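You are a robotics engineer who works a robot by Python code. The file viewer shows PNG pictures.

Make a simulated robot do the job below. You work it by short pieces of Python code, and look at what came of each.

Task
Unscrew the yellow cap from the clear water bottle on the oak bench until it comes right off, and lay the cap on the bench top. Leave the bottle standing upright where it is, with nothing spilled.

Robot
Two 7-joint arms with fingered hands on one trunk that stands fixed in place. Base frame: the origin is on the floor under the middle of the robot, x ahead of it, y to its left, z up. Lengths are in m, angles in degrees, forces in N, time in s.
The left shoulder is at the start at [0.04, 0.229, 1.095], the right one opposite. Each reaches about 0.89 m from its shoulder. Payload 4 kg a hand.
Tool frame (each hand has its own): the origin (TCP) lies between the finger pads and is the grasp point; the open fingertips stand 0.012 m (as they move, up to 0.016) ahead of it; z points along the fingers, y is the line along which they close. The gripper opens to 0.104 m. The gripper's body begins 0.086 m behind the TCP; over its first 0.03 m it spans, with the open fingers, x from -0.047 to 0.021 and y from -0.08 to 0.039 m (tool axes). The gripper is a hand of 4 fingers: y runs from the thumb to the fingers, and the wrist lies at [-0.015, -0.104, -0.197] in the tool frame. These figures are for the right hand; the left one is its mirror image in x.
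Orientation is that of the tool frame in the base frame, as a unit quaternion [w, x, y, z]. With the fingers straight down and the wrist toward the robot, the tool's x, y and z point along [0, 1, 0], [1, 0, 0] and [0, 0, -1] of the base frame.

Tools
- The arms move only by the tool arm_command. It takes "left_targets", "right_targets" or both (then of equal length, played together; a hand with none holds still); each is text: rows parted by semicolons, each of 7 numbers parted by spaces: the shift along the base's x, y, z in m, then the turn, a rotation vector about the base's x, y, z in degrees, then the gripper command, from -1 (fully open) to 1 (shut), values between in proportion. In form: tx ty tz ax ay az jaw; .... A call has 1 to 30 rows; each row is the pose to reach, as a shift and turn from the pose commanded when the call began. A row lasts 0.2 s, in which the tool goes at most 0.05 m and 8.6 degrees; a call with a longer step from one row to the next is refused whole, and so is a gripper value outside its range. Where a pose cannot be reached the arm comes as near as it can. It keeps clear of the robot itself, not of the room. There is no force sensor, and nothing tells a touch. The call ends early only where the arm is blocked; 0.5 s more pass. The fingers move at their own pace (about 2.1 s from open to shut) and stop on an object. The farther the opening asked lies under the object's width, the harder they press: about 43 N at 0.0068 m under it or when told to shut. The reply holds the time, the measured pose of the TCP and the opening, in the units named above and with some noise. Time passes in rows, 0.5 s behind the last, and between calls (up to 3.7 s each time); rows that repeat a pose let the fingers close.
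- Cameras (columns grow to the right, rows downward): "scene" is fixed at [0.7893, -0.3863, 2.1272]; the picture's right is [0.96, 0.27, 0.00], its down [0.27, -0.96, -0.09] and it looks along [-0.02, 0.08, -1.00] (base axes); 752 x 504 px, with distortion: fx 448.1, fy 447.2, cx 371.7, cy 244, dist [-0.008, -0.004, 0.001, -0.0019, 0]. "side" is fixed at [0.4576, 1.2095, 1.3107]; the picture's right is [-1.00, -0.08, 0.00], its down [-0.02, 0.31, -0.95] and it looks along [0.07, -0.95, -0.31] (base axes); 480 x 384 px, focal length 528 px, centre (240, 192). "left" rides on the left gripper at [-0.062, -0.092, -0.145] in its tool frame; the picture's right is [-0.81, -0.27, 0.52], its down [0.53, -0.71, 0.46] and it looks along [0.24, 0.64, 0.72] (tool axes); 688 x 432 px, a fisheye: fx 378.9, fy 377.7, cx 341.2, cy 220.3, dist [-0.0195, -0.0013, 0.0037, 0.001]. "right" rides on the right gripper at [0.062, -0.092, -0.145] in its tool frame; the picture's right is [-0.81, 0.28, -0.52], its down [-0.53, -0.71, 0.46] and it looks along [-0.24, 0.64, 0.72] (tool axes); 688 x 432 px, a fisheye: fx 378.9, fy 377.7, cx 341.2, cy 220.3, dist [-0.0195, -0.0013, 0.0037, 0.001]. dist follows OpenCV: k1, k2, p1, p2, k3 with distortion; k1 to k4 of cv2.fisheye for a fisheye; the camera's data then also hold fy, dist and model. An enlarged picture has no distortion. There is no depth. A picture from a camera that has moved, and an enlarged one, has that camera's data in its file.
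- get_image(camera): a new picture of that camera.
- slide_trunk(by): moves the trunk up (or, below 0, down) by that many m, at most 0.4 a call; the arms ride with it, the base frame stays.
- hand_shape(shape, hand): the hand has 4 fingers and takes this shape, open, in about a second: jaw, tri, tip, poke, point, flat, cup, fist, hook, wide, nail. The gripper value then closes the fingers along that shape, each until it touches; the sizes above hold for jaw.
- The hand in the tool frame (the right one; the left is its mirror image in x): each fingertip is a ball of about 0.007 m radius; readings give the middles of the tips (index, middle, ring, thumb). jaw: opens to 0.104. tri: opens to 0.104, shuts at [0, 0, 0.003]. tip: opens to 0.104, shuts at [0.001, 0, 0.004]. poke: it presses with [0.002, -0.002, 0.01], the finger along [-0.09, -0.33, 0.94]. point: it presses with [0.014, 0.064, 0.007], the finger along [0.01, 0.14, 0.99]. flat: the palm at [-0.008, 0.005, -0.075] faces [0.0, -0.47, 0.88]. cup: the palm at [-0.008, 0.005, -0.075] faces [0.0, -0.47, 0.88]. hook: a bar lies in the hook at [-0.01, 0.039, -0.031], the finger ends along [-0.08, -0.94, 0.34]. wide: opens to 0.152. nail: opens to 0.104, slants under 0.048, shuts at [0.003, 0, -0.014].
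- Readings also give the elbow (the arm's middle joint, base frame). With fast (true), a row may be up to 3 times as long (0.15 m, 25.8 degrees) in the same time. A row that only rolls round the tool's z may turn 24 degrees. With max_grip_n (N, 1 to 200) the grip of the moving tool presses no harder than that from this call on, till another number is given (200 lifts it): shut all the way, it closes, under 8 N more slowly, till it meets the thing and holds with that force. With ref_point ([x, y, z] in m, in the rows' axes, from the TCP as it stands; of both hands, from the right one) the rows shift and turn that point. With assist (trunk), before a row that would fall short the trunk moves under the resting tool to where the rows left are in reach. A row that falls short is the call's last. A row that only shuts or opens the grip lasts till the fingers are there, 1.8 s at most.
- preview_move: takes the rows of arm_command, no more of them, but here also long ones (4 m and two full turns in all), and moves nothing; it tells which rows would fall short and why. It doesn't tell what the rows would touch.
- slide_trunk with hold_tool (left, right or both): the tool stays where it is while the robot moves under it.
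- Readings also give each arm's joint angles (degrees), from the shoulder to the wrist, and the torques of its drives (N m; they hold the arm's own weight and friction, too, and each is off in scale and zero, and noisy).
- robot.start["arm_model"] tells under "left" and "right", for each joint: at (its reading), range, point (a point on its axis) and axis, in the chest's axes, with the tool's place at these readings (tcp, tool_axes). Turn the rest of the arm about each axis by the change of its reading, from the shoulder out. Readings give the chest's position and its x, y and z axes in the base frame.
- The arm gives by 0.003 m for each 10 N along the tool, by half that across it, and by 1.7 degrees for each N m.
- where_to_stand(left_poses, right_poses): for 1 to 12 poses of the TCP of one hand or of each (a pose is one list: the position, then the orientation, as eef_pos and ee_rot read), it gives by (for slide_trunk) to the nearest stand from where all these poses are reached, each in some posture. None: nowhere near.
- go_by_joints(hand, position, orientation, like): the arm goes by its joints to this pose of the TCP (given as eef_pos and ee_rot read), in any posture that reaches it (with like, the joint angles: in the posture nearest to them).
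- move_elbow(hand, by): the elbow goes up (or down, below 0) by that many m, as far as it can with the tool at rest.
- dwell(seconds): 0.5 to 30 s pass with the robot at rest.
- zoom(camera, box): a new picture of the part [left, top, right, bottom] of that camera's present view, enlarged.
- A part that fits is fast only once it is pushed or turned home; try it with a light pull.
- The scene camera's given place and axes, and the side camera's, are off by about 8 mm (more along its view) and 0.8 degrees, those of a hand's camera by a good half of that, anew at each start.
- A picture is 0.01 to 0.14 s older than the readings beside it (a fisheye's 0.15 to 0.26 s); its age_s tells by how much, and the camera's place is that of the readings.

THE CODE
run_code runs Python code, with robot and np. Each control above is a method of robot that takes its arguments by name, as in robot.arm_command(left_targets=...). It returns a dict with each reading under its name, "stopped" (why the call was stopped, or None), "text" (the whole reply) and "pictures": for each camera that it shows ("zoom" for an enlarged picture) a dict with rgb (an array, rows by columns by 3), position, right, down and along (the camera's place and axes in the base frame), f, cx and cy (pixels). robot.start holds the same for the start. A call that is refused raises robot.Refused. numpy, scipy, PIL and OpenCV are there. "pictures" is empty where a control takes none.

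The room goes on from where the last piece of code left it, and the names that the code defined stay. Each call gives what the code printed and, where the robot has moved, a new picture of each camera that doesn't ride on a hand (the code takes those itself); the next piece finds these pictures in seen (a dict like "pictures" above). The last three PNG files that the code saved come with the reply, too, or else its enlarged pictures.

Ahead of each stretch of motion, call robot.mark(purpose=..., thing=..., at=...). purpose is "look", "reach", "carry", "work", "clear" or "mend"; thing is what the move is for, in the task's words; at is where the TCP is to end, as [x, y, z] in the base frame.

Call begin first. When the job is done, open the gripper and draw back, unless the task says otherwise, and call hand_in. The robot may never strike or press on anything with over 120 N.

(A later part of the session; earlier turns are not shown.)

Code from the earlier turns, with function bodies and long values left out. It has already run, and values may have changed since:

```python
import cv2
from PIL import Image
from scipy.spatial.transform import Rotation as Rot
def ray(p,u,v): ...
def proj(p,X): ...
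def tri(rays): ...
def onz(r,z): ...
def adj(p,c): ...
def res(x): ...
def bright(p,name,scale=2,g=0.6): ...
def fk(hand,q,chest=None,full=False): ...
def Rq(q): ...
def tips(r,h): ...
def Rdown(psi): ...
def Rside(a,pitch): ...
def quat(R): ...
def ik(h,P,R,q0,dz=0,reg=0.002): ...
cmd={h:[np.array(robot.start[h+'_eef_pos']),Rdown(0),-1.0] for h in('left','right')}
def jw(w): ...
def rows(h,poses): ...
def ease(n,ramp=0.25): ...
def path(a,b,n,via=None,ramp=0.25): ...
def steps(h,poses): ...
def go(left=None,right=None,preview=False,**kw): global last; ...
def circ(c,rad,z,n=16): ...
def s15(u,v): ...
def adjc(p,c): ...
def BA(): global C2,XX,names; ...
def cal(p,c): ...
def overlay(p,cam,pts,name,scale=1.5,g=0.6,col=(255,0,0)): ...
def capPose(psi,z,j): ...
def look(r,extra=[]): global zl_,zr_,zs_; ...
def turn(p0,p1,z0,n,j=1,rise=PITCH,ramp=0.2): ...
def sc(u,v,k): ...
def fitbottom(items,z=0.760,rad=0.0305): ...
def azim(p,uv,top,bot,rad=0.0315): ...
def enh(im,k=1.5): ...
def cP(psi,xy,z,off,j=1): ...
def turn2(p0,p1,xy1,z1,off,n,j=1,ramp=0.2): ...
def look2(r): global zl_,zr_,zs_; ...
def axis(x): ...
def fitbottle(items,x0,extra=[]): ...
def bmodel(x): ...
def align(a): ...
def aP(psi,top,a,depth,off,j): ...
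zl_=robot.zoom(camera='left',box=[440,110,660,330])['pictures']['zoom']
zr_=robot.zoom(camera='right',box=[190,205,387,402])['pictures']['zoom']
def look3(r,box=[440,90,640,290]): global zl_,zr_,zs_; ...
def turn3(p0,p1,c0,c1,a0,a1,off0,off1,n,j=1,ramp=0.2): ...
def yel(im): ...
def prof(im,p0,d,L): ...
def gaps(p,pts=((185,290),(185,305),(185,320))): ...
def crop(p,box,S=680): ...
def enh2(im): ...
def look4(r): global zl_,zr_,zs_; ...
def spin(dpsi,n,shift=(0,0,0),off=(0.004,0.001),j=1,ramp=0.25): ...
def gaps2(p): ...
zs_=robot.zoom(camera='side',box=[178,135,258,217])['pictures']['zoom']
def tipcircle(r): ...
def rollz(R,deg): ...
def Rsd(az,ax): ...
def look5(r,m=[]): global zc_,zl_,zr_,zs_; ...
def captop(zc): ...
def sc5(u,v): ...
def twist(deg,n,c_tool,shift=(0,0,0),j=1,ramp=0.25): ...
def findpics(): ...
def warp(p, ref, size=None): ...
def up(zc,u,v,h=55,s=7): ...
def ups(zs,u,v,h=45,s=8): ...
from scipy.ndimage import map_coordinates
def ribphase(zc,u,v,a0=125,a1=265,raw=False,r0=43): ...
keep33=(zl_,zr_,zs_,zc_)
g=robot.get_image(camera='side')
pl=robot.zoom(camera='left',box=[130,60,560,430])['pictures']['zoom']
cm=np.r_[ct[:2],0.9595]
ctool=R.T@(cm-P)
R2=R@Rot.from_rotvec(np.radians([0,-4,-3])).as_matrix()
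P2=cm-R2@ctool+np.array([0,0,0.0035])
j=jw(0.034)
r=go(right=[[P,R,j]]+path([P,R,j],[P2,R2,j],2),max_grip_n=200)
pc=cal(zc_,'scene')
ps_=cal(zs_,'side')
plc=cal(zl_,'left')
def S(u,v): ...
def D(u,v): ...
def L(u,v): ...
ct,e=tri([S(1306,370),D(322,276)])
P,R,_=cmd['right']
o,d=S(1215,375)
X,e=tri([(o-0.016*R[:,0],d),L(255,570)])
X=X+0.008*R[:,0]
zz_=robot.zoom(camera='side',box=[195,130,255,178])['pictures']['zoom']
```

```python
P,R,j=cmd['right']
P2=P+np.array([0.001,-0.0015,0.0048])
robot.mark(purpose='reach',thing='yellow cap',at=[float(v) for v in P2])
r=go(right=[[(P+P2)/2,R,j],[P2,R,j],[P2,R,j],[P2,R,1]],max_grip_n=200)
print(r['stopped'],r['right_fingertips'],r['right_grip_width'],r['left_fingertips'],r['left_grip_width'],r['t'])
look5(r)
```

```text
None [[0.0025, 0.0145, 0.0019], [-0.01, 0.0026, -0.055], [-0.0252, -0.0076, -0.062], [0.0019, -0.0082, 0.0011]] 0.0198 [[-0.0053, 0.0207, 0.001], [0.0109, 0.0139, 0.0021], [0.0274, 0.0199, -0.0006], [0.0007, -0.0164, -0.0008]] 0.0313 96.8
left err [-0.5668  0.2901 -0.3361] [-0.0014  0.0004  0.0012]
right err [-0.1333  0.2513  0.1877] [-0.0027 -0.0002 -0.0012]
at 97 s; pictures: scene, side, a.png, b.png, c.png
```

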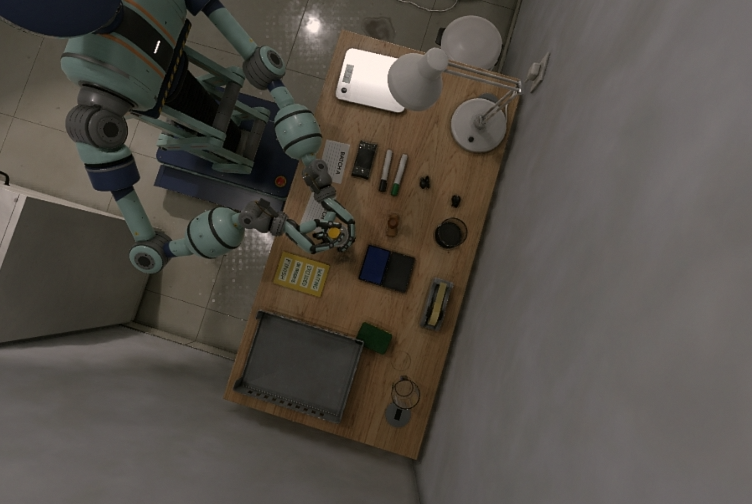

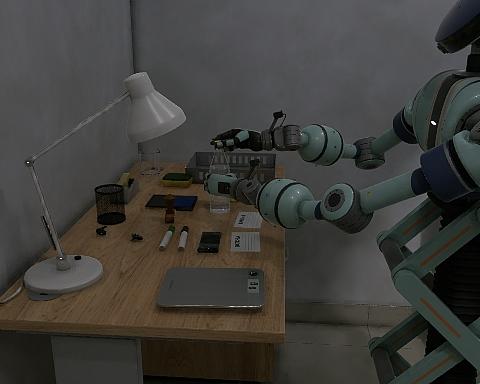

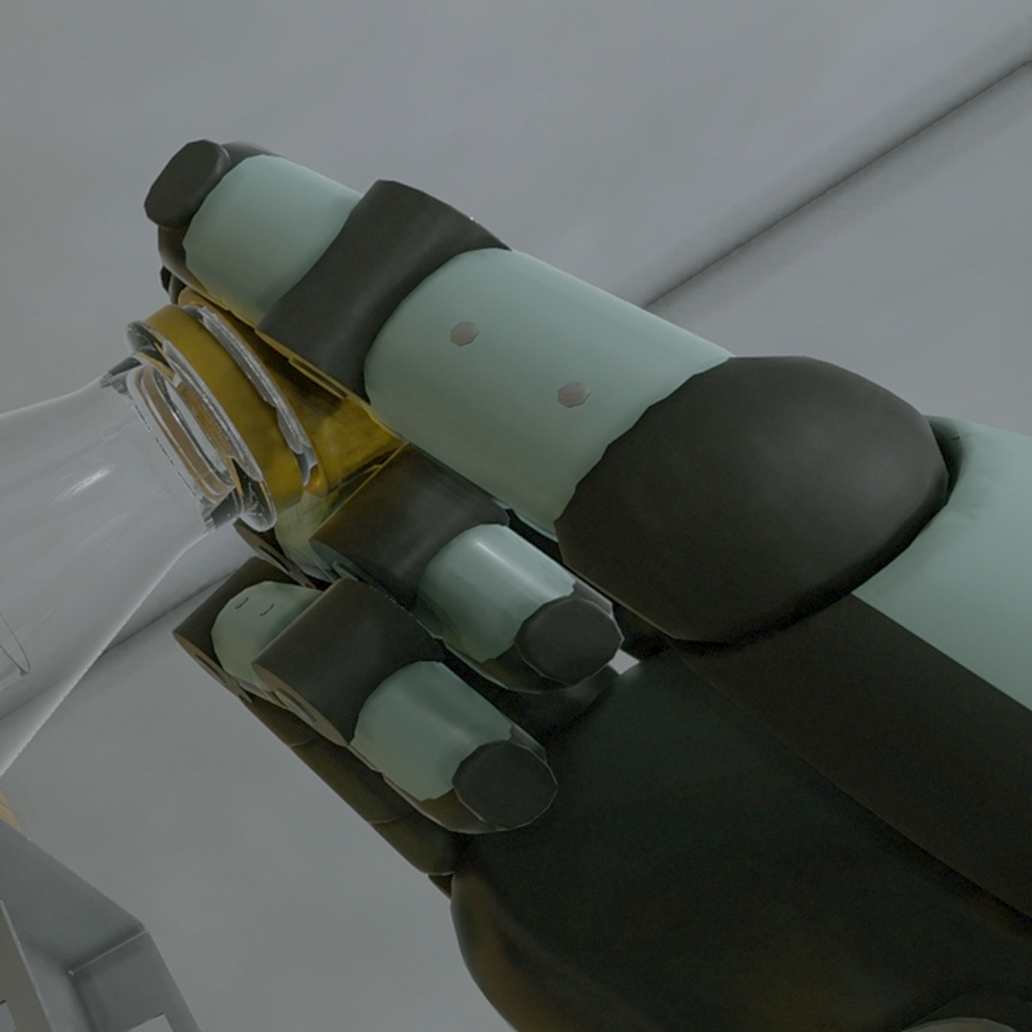

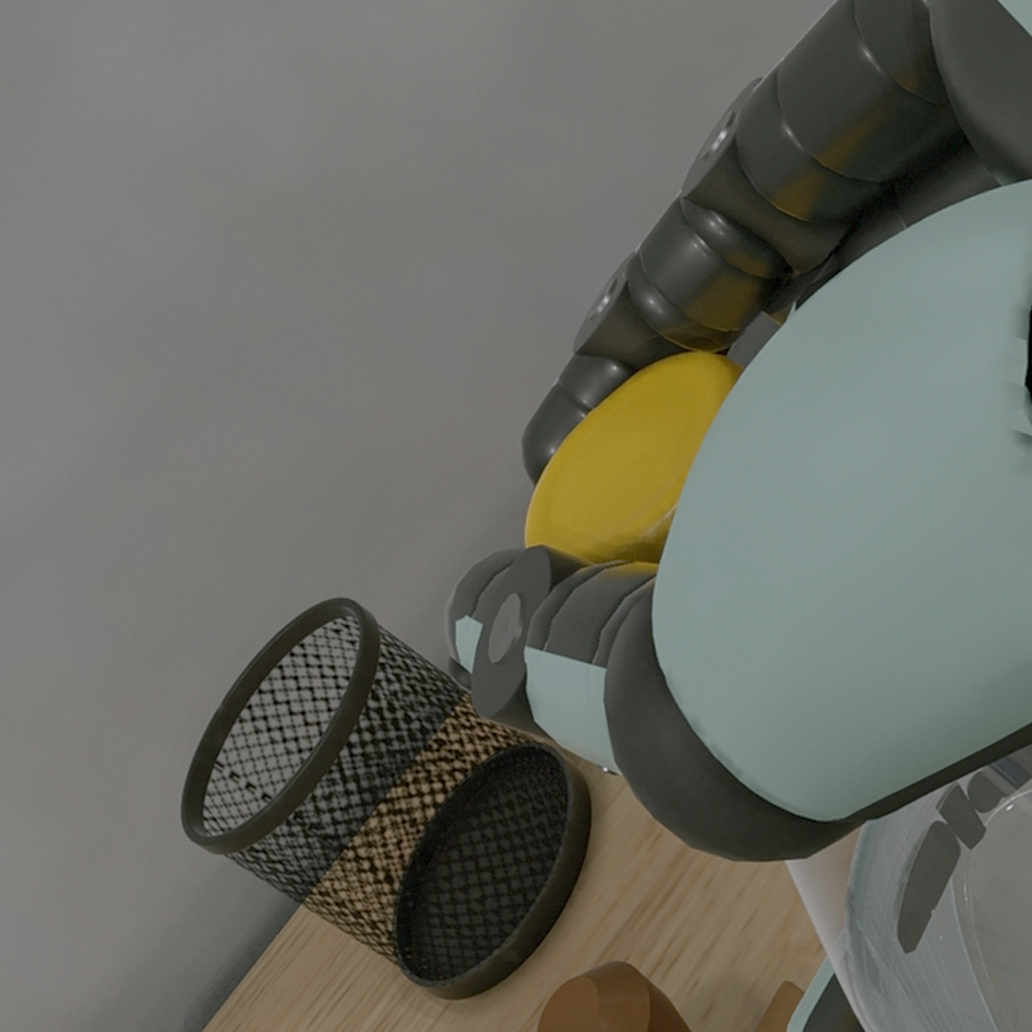

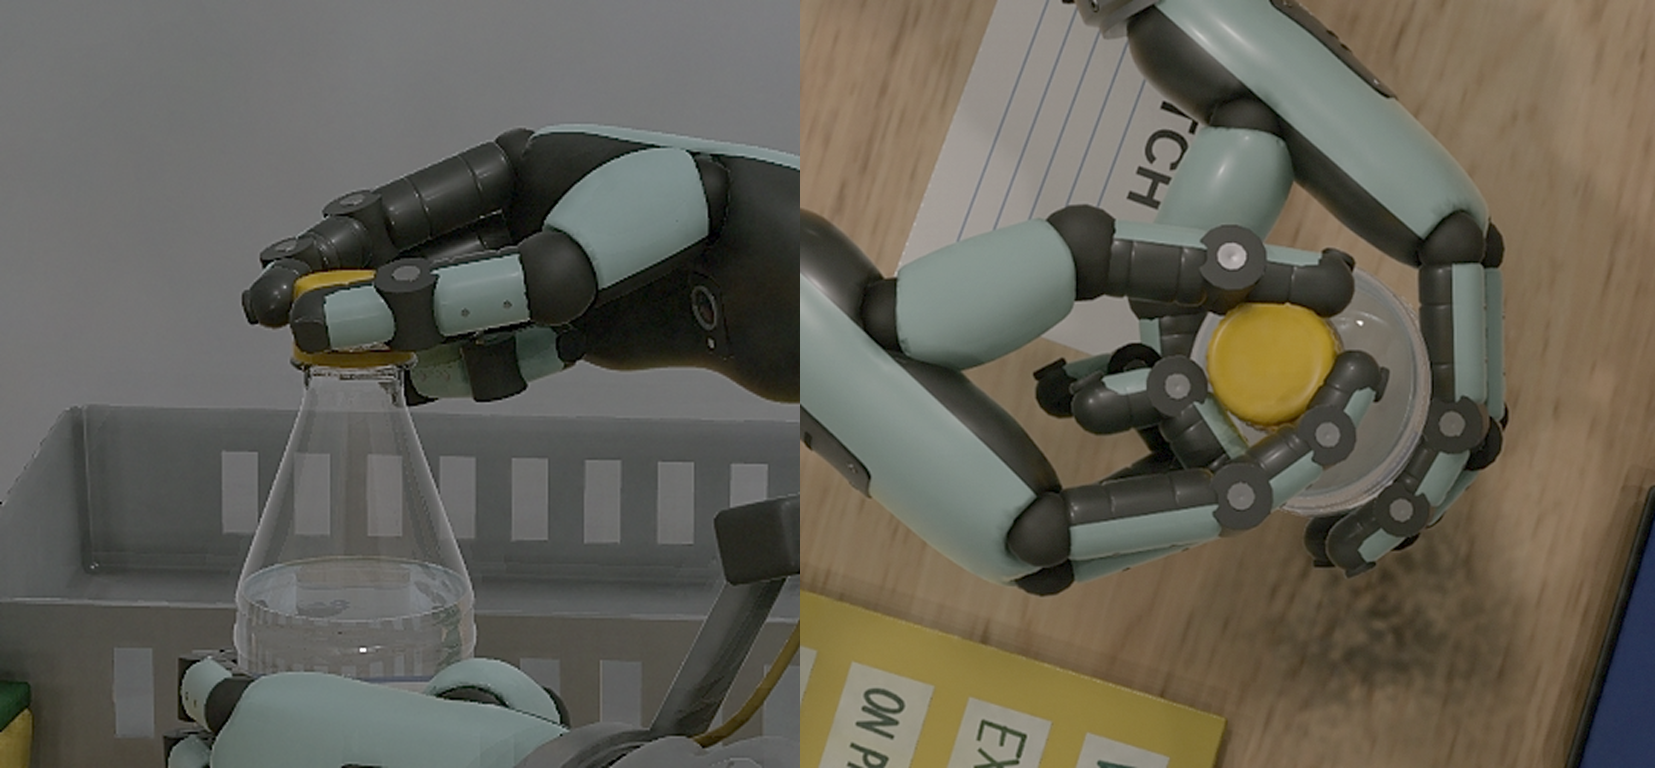

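```python
pc=cal(zc_,'scene');ps_=cal(zs_,'side');plc=cal(zl_,'left');prc=cal(zr_,'right')
ct,e=tri([S(1271,362),D(354,279)]);print('cap top',ct,e)
P,R,_=cmd['right']
for nm,rs in(('thumb IP top',[S(1231,256),D(405,273)]),('idx DIP top',[S(1328,434),D(284,246)]),('idx PIP top',[S(1240,496),D(352,200)]),('idx tip',[S(1357,377),D(272,301)]),('thumb tip',[S(1325,288),D(315,320)])):
    X,e=tri(rs);print(nm,X,'rel cap top',(X-ct)*1000,'tool',R.T@(X-P)*1000,np.round(e,4))
print('cap tool',R.T@(ct-P)*1000)
zz_=robot.zoom(camera='side',box=[195,130,255,178])['pictures']['zoom'];bright(zz_,'h6.png',2.5)
zg3=robot.zoom(camera='left',box=[440,110,540,210])['pictures']['zoom'];bright(zg3,'h5.png',1.5)
print(ribphase(zc_,1271,362,110,200))
```

```text
cap top [ 0.6447 -0.2973  0.9669] [np.float64(0.00030119659276631986), np.float64(0.0003011965927662627)]
thumb IP top [ 0.6295 -0.2766  0.9733] rel cap top [-15.2104  20.7118   6.4688] tool [  9.3094 -22.0541 -17.9521] [0.0006 0.0006]
idx DIP top [ 0.6633 -0.31    0.972 ] rel cap top [ 18.5955 -12.6821   5.1057] tool [ 8.1405 24.7122 -9.5024] [0.0006 0.0006]
idx PIP top [ 0.6488 -0.3301  0.9795] rel cap top [  4.0637 -32.7824  12.6756] tool [ 11.1749  32.8316 -33.9435] [0.0005 0.0005]
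idx tip [ 0.6646 -0.2945  0.9616] rel cap top [19.8853  2.7922 -5.2752] tool [ 0.0451 12.5859  2.1722] [0.0003 0.0003]
thumb tip [ 0.6515 -0.2764  0.9613] rel cap top [ 6.7231 20.8936 -5.5409] tool [ 0.3589 -9.7929  1.9199] [0.0006 0.0006]
cap tool [  2.3083   3.4518 -16.3344]
(array([399. , 234.8,  37.3]), {30: (np.float64(0.091), np.float64(-3.9)), 31: (np.float64(0.088), np.float64(1.3)), 32: (np.float64(0.069), np.float64(-5.3)), 33: (np.float64(0.039), np.float64(-0.9)), 34: (np.float64(0.02), np.float64(1.6)), 36: (np.float64(0.041), np.float64(-1.8))})
at 97 s; pictures: h6.png, h5.png
```

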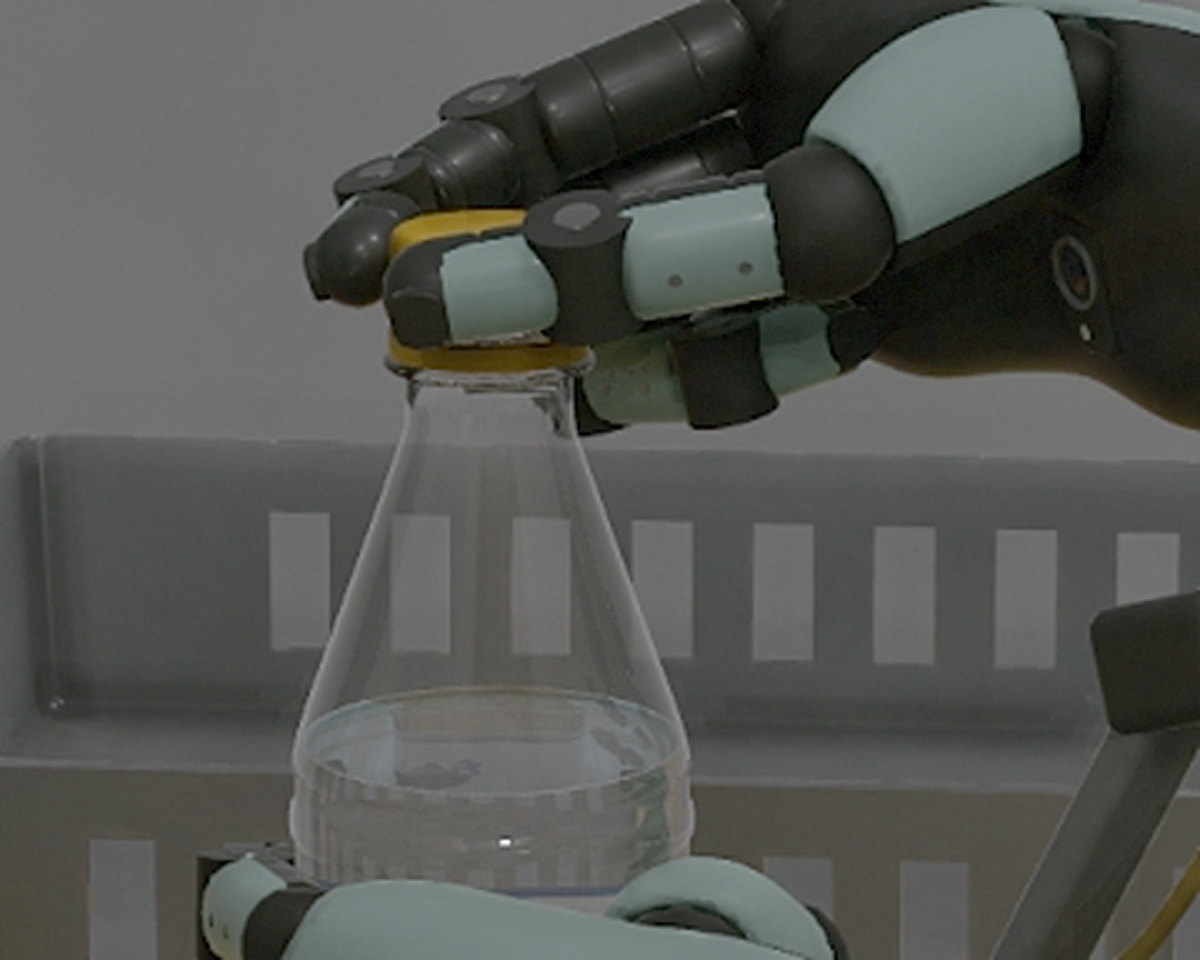

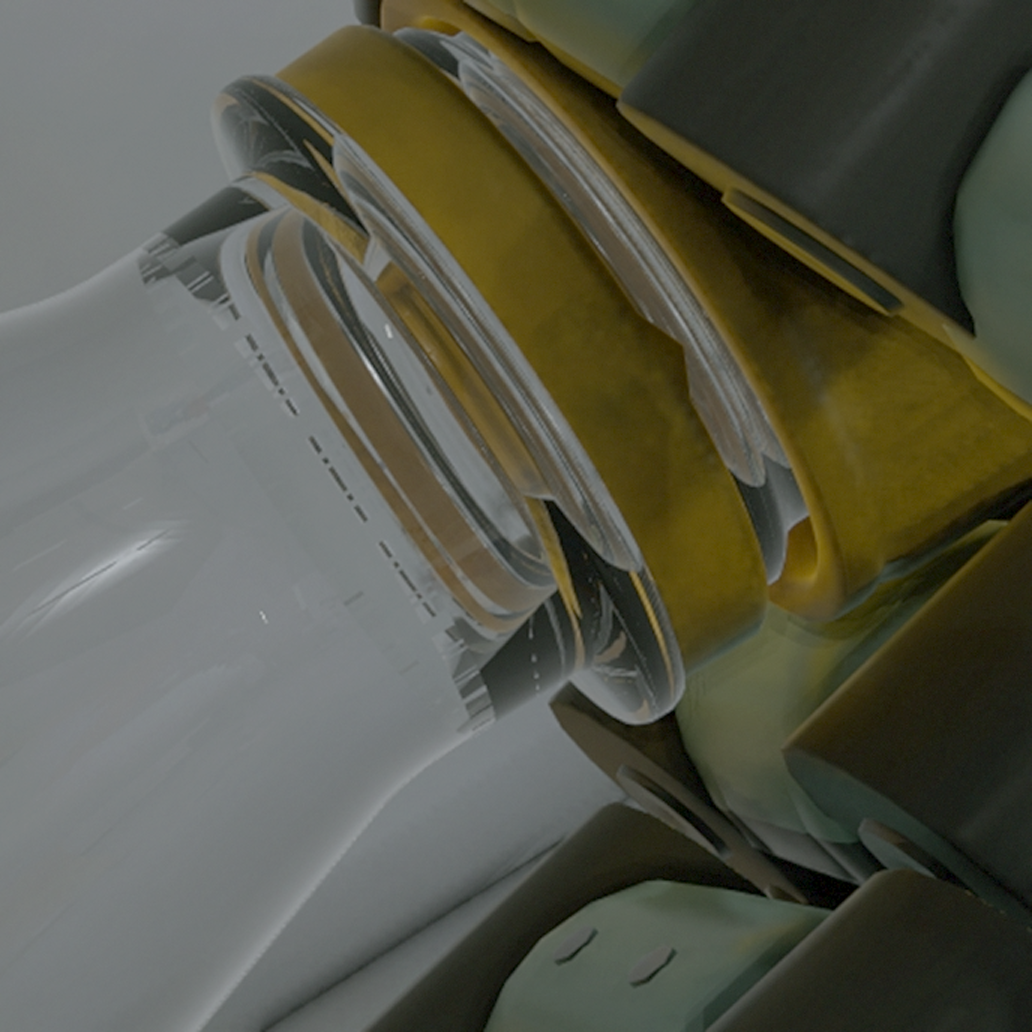

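```python
keep34=(zl_,zr_,zs_,zc_,zg3)
def twistw(deg,n,c,ax,shift=(0,0,0),j=1,ramp=0.25,early=True):
    P,R,_=cmd['right'];out=[]
    for s in ease(n,ramp):
        Q=Rot.from_rotvec(np.radians(deg*s)*ax).as_matrix()
        u=min(1,1.6*s) if early else s
        out.append([c+Q@(P-c)+u*np.array(shift,float),Q@R,j])
    return out
ab=axis([0,0,0,0.5,-3])
P,R,_=cmd['right']
cc=P+R@np.array([-0.004,0.004,-0.0165])
ps=twistw(36,6,cc,ab,shift=(0,0,-0.003))
robot.mark(purpose='work',thing='yellow cap',at=[float(v) for v in ps[-1][0]])
r=go(right=ps)
print(r['stopped'],r['right_fingertips'],r['right_grip_width'],r['left_fingertips'],r['left_grip_width'],r['t'])
print(r['right_joint angles'],r['right_joint torques'],r['left_joint torques'])
look5(r)
zg3=robot.zoom(camera='left',box=[440,110,540,210])['pictures']['zoom'];bright(zg3,'a.png',1.5)
```

```text
None [[0.0018, 0.012, 0.0004], [-0.0099, -0.0013, -0.061], [-0.025, -0.0045, -0.0661], [0.0043, -0.0084, 0.0009]] 0.0179 [[-0.0054, 0.0199, 0.0005], [0.0093, 0.0121, 0.0012], [0.0272, 0.0194, -0.0021], [0.0022, -0.0169, -0.0003]] 0.0305 98.7
[69.2, 70.1, -82.9, 95.6, 34.9, 9.8, 127.4] [19.13, 3.43, 10.29, 3.57, 0.24, 2.98, 0.41] [25.62, -10.17, 0.62, 5.95, -0.31, 0.96, -0.14]
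left err [-0.3131  0.0017  0.9113] [-0.0006  0.0016  0.0011]
right err [-0.3529  0.0382 -0.6229] [-0.001  -0.0023  0.0007]
at 99 s; pictures: scene, side, b.png, c.png, a.png
```

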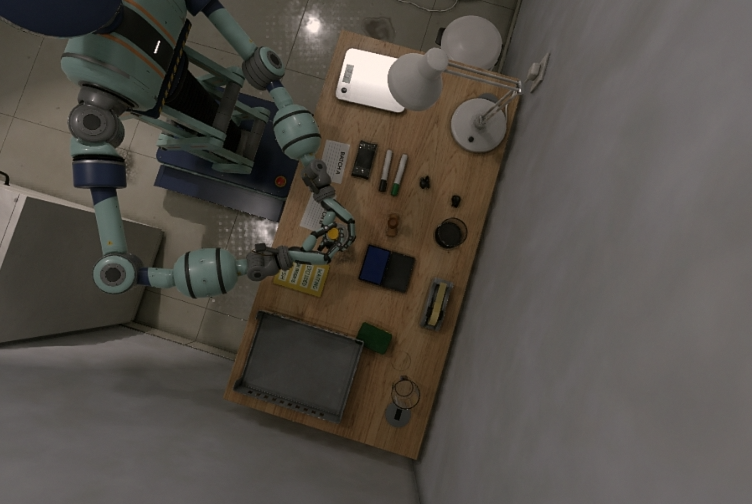

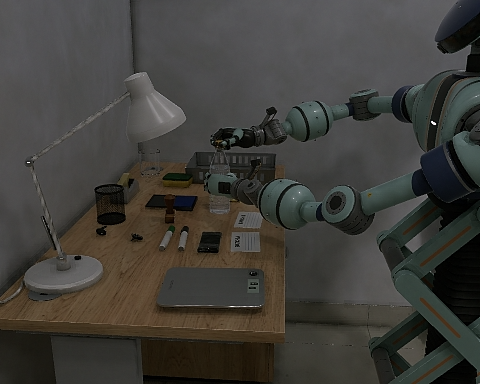

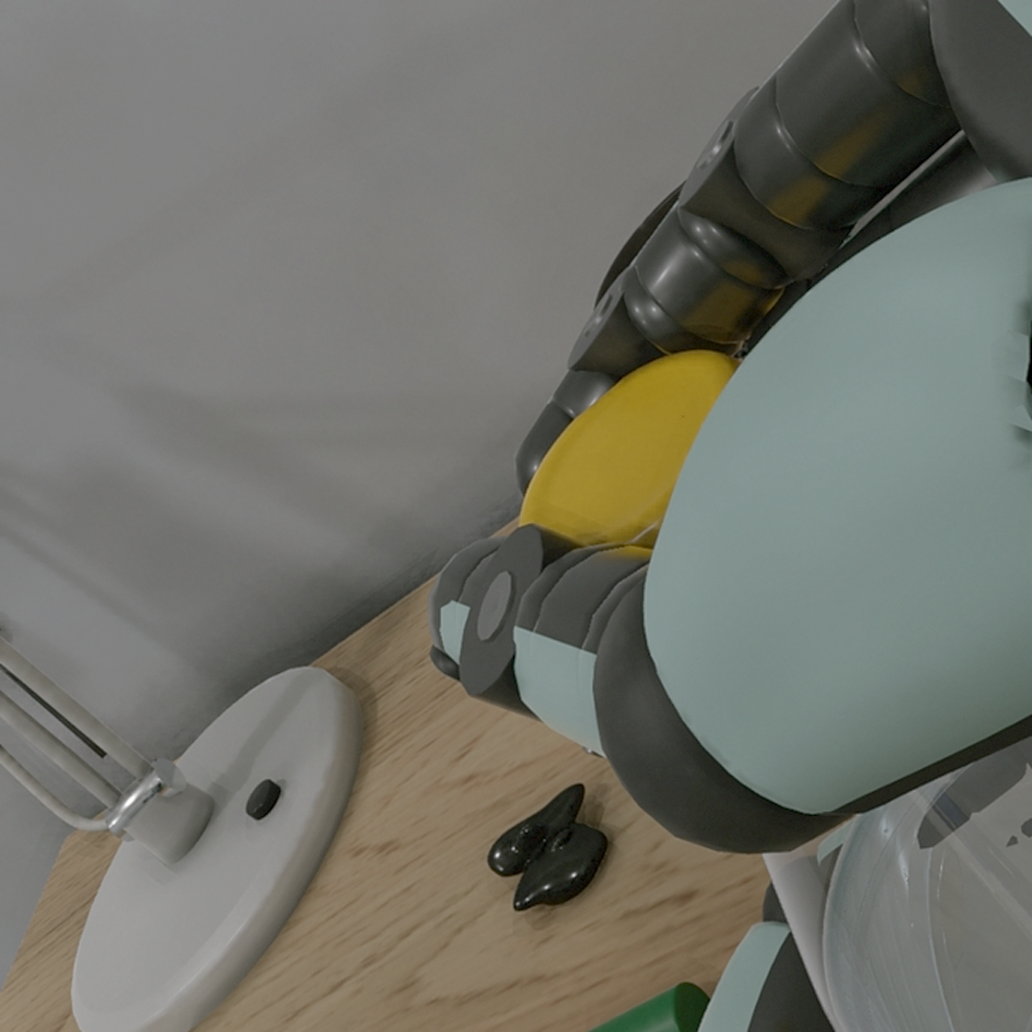

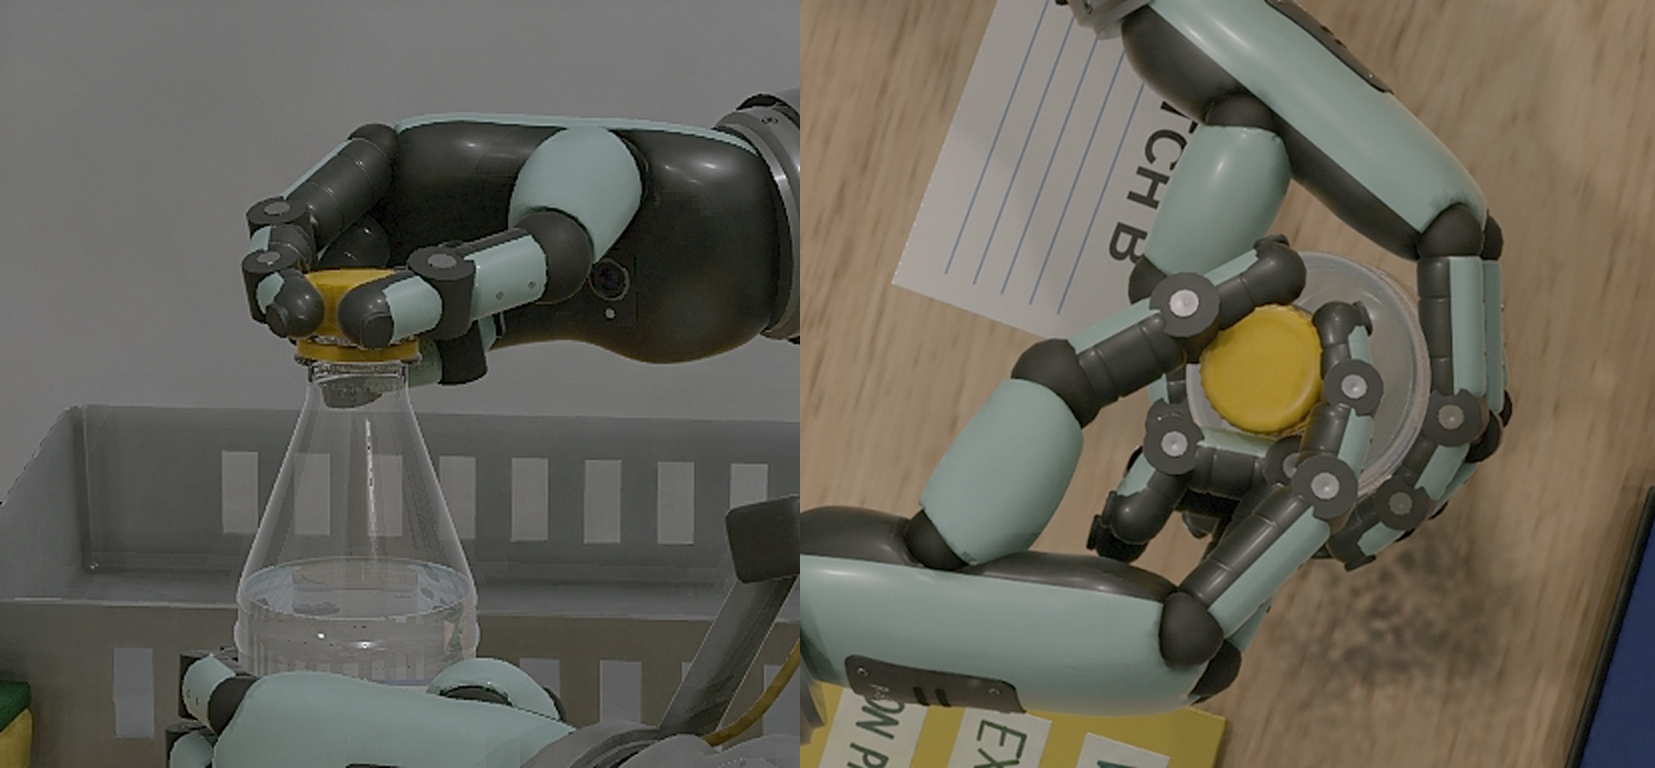

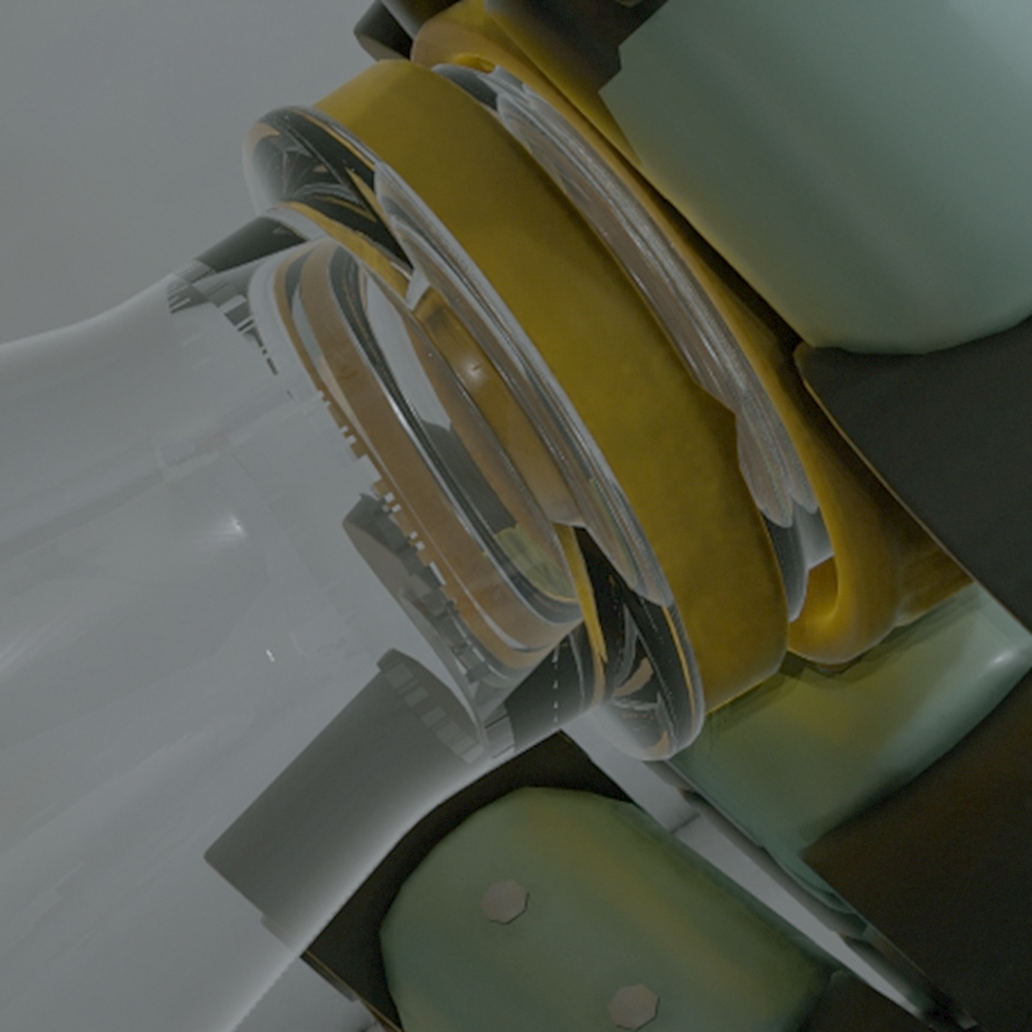

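```python
keep35=(zl_,zr_,zs_,zc_,zg3)
def profile(p,c,d,L=260,w=4):
    im=p['rgb'].astype(np.float32);d=np.array(d,float);d/=np.linalg.norm(d);n=np.array([-d[1],d[0]])
    t=np.arange(0,L,0.25);out=0
    for k in range(-w,w+1):
        xy=(np.array(c)+k*0.5*n)[None]+t[:,None]*d
        out=out+np.stack([map_coordinates(im[...,i],[xy[:,1],xy[:,0]],order=1) for i in range(3)],1)
    return t,out/(2*w+1)
for nm,p,off in(('before',keep34[4],(0,0)),('after',zg3,(32,36))):
    for c in((400,200),(440,250),(480,310),(560,440)):
        t,v=profile(p,(np.array(c)+off)/1.5,(0.82,-0.57),L=200)
        y=(v[:,0]-v[:,2])/(v[:,0]+v[:,2]+1)
        i=np.where(np.diff((y>0.6).astype(int))!=0)[0]
        print(nm,c,np.round(t[i],1),np.round(np.diff(t[i]),1))
A=np.concatenate([keep34[4]['rgb'],np.roll(zg3['rgb'],(-24,-21),(0,1))],1)
A=cv2.resize((255*(A/255.)**0.55).astype(np.uint8),None,fx=1.4,fy=1.4,interpolation=cv2.INTER_CUBIC)
Image.fromarray(A).save('h7.png')
```

```text
before (400, 200) [  4.8  80.2 120.2 154. ] [75.5 40.  33.8]
before (440, 250) [  4.8  82.  122.2 152.2] [77.2 40.2 30. ]
before (480, 310) [  7.2  85.2 125.8 160.2 165.2 179.8] [78.  40.5 34.5  5.  14.5]
before (560, 440) [ 11.   99.8 130.5 194.2 194.5 195.2 196.2 198.5 199.5] [88.8 30.8 63.8  0.2  0.8  1.   2.2  1. ]
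after (400, 200) [ 11.8  85.2 121.5 144. ] [73.5 36.2 22.5]
after (440, 250) [ 11.5  87.2 125.5 135. ] [75.8 38.2  9.5]
after (480, 310) [ 13.   91.5 129.  140.2 141.2 144. ] [78.5 37.5 11.2  1.   2.8]
after (560, 440) [ 13.8  95.8 131.  157.  165.2 166.8] [82.  35.2 26.   8.2  1.5]
at 99 s; pictures: h7.png
```

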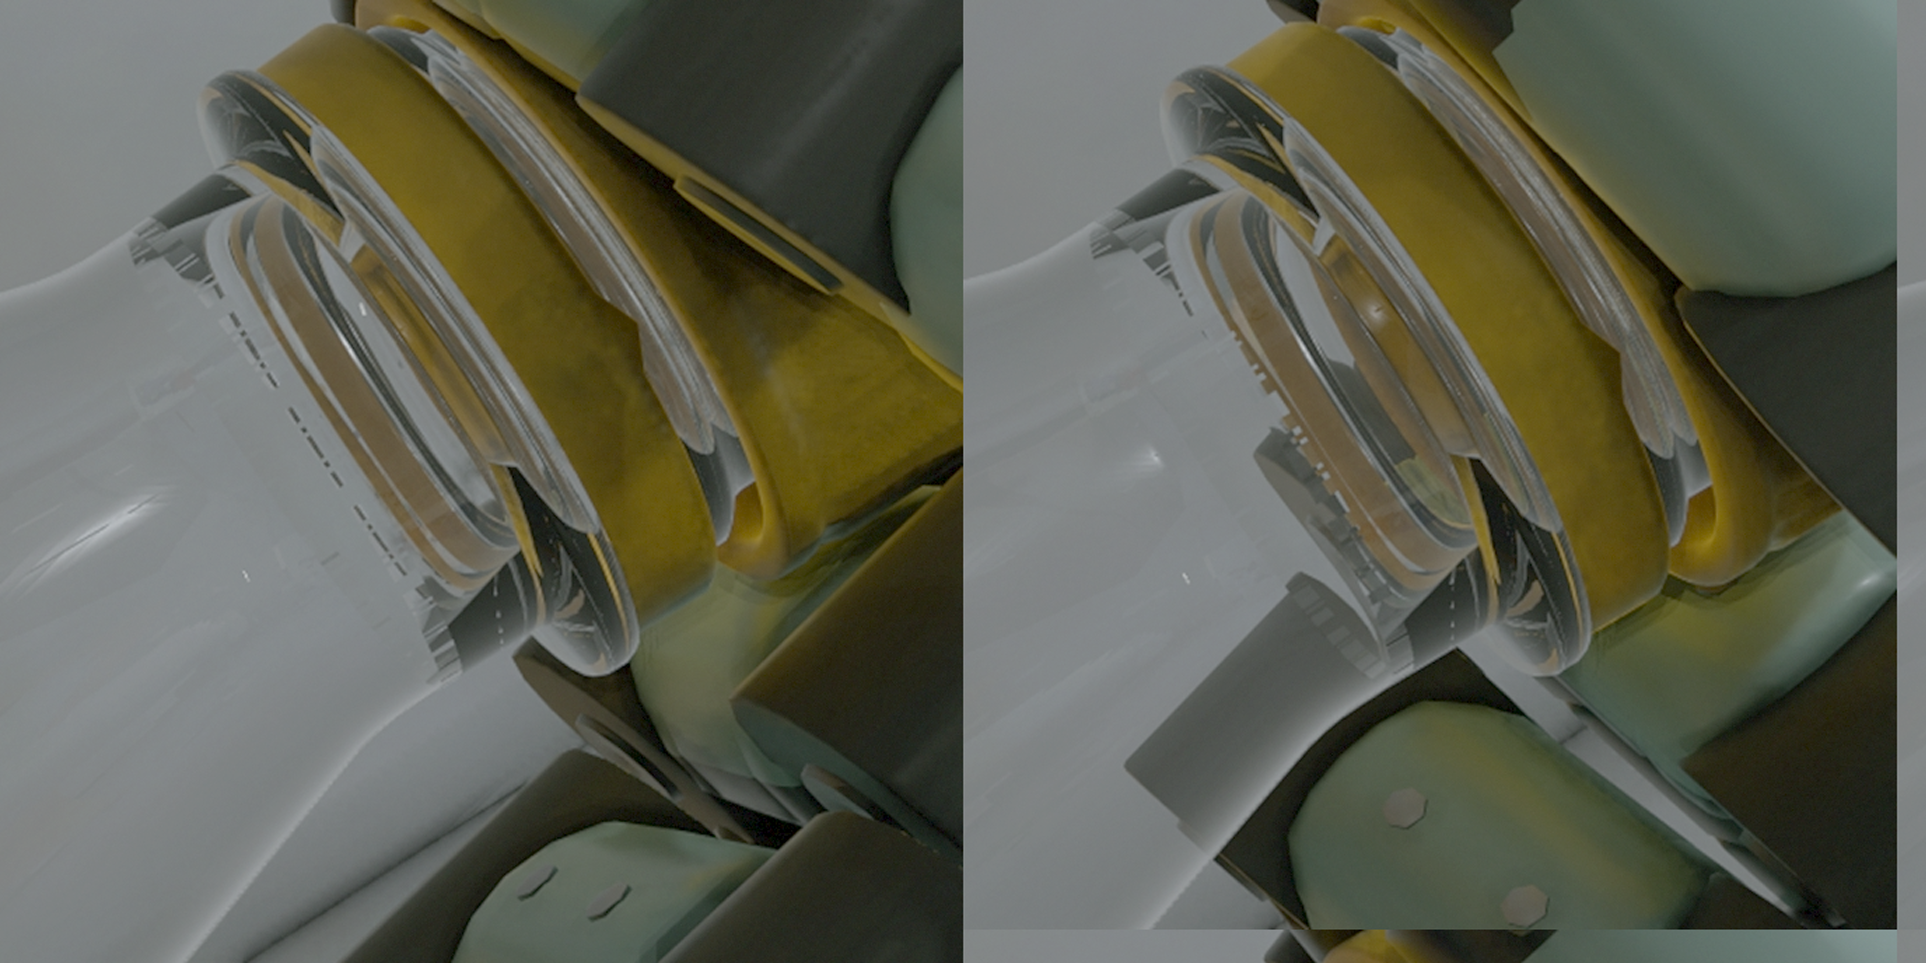

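```python
from scipy.ndimage import gaussian_filter
def hp(im,s1=1.5,s2=14,gain=30):
    g=im.astype(np.float32);Y=g[...,0]+g[...,1]
    m=(((g[...,0]-g[...,2])/(g[...,0]+g[...,2]+1))>0.5).astype(np.float32)
    m=cv2.erode(m,np.ones((5,5)))
    a_=gaussian_filter(Y*m,s1)/(gaussian_filter(m,s1)+1e-6);b_=gaussian_filter(Y*m,s2)/(gaussian_filter(m,s2)+1e-6)
    return np.clip(128+gain*(a_-b_)*m,0,255).astype(np.uint8)
A=np.concatenate([hp(k_[1]['rgb'])[180:420,300:540] for k_ in(keep33,keep34,keep35)],1)
Image.fromarray(cv2.resize(A,None,fx=2.6,fy=2.6,interpolation=cv2.INTER_CUBIC)).save('h8.png')
ims=[robot.zoom(camera='right',box=[320,230,390,300])['pictures']['zoom'] for i in range(4)]
av=np.mean([p['rgb'].astype(np.float32) for p in ims],0)
Image.fromarray(np.concatenate([hp(av,3,30,30),(255*(av[...,1]/255)**0.6).astype(np.uint8)],1)).save('h9.png')
```

```text
at 99 s; pictures: h8.png, h9.png
```

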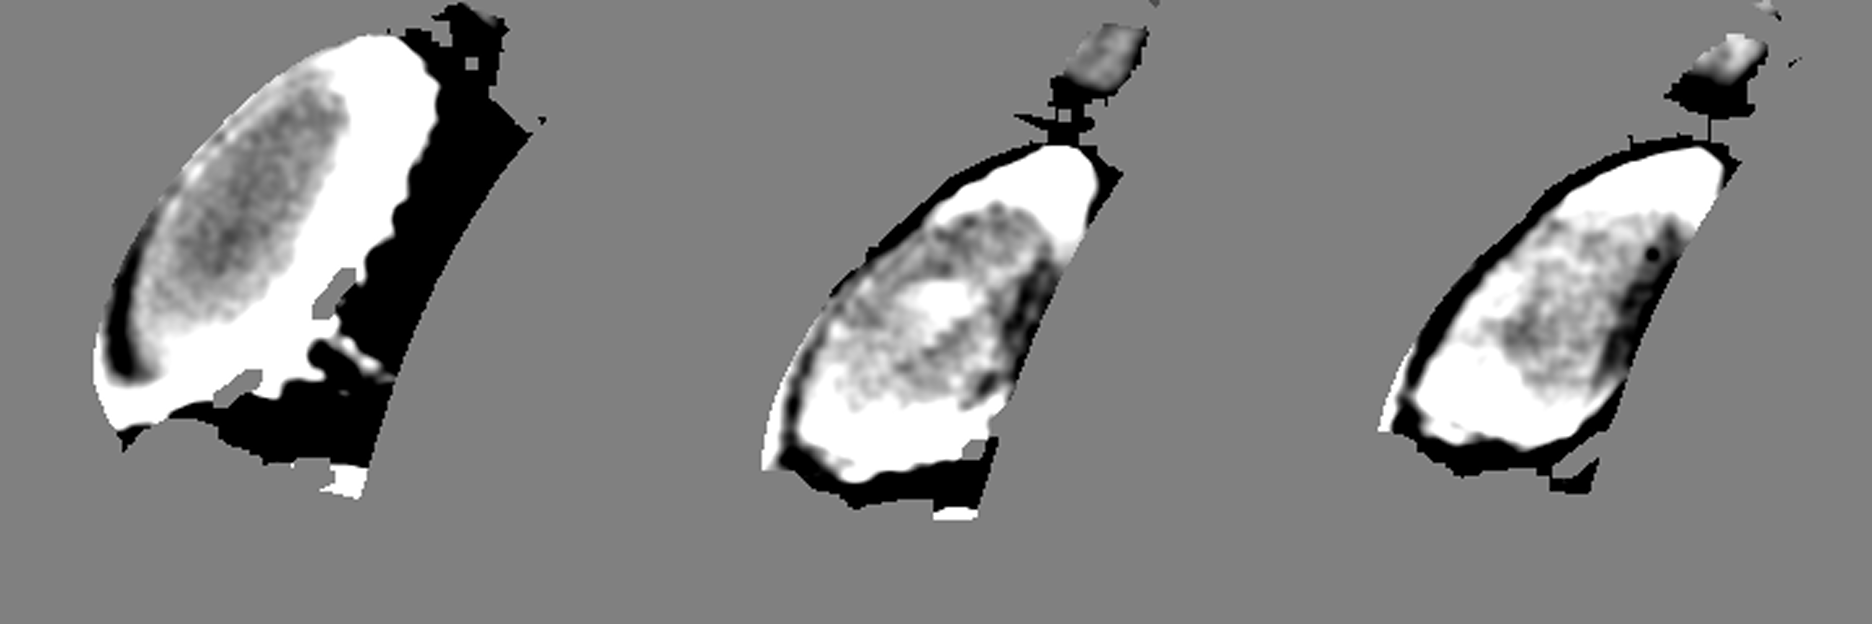

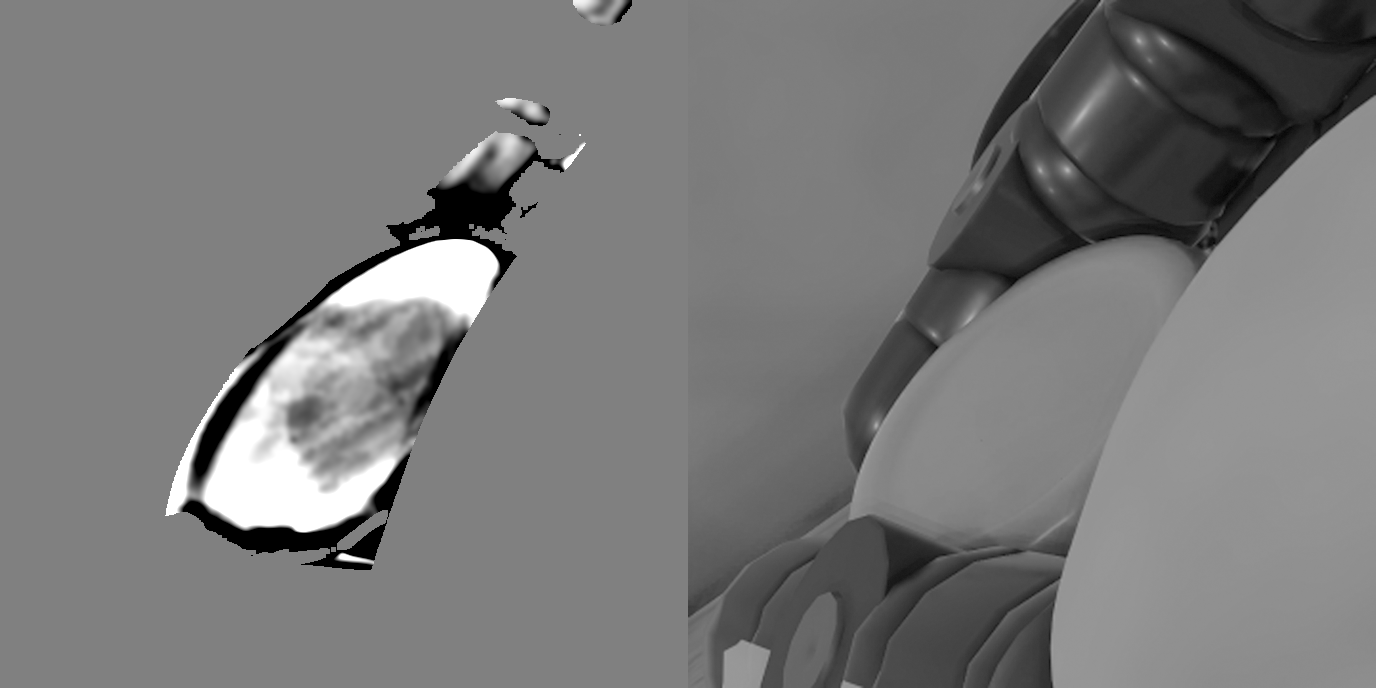

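```python
A=np.concatenate([up(keep33[3],1253,376),up(keep34[3],1271,362),up(keep35[3],1260,370)],1)
Image.fromarray((255*(A/255.)**0.7).astype(np.uint8)).save('h8.png')
ims=[robot.zoom(camera='side',box=[200,132,240,164])['pictures']['zoom'] for i in range(3)]
av=np.mean([p['rgb'].astype(np.float32) for p in ims],0)
Image.fromarray(cv2.resize((255*(av/255)**0.6).astype(np.uint8),None,fx=2.5,fy=2.5,interpolation=cv2.INTER_CUBIC)).save('h9.png')
zt=robot.zoom(camera='scene',box=[313,214,353,254])['pictures']['zoom'];bright(zt,'h10.png',2,0.7)
```

```text
at 99 s; pictures: h9.png, h10.png
```

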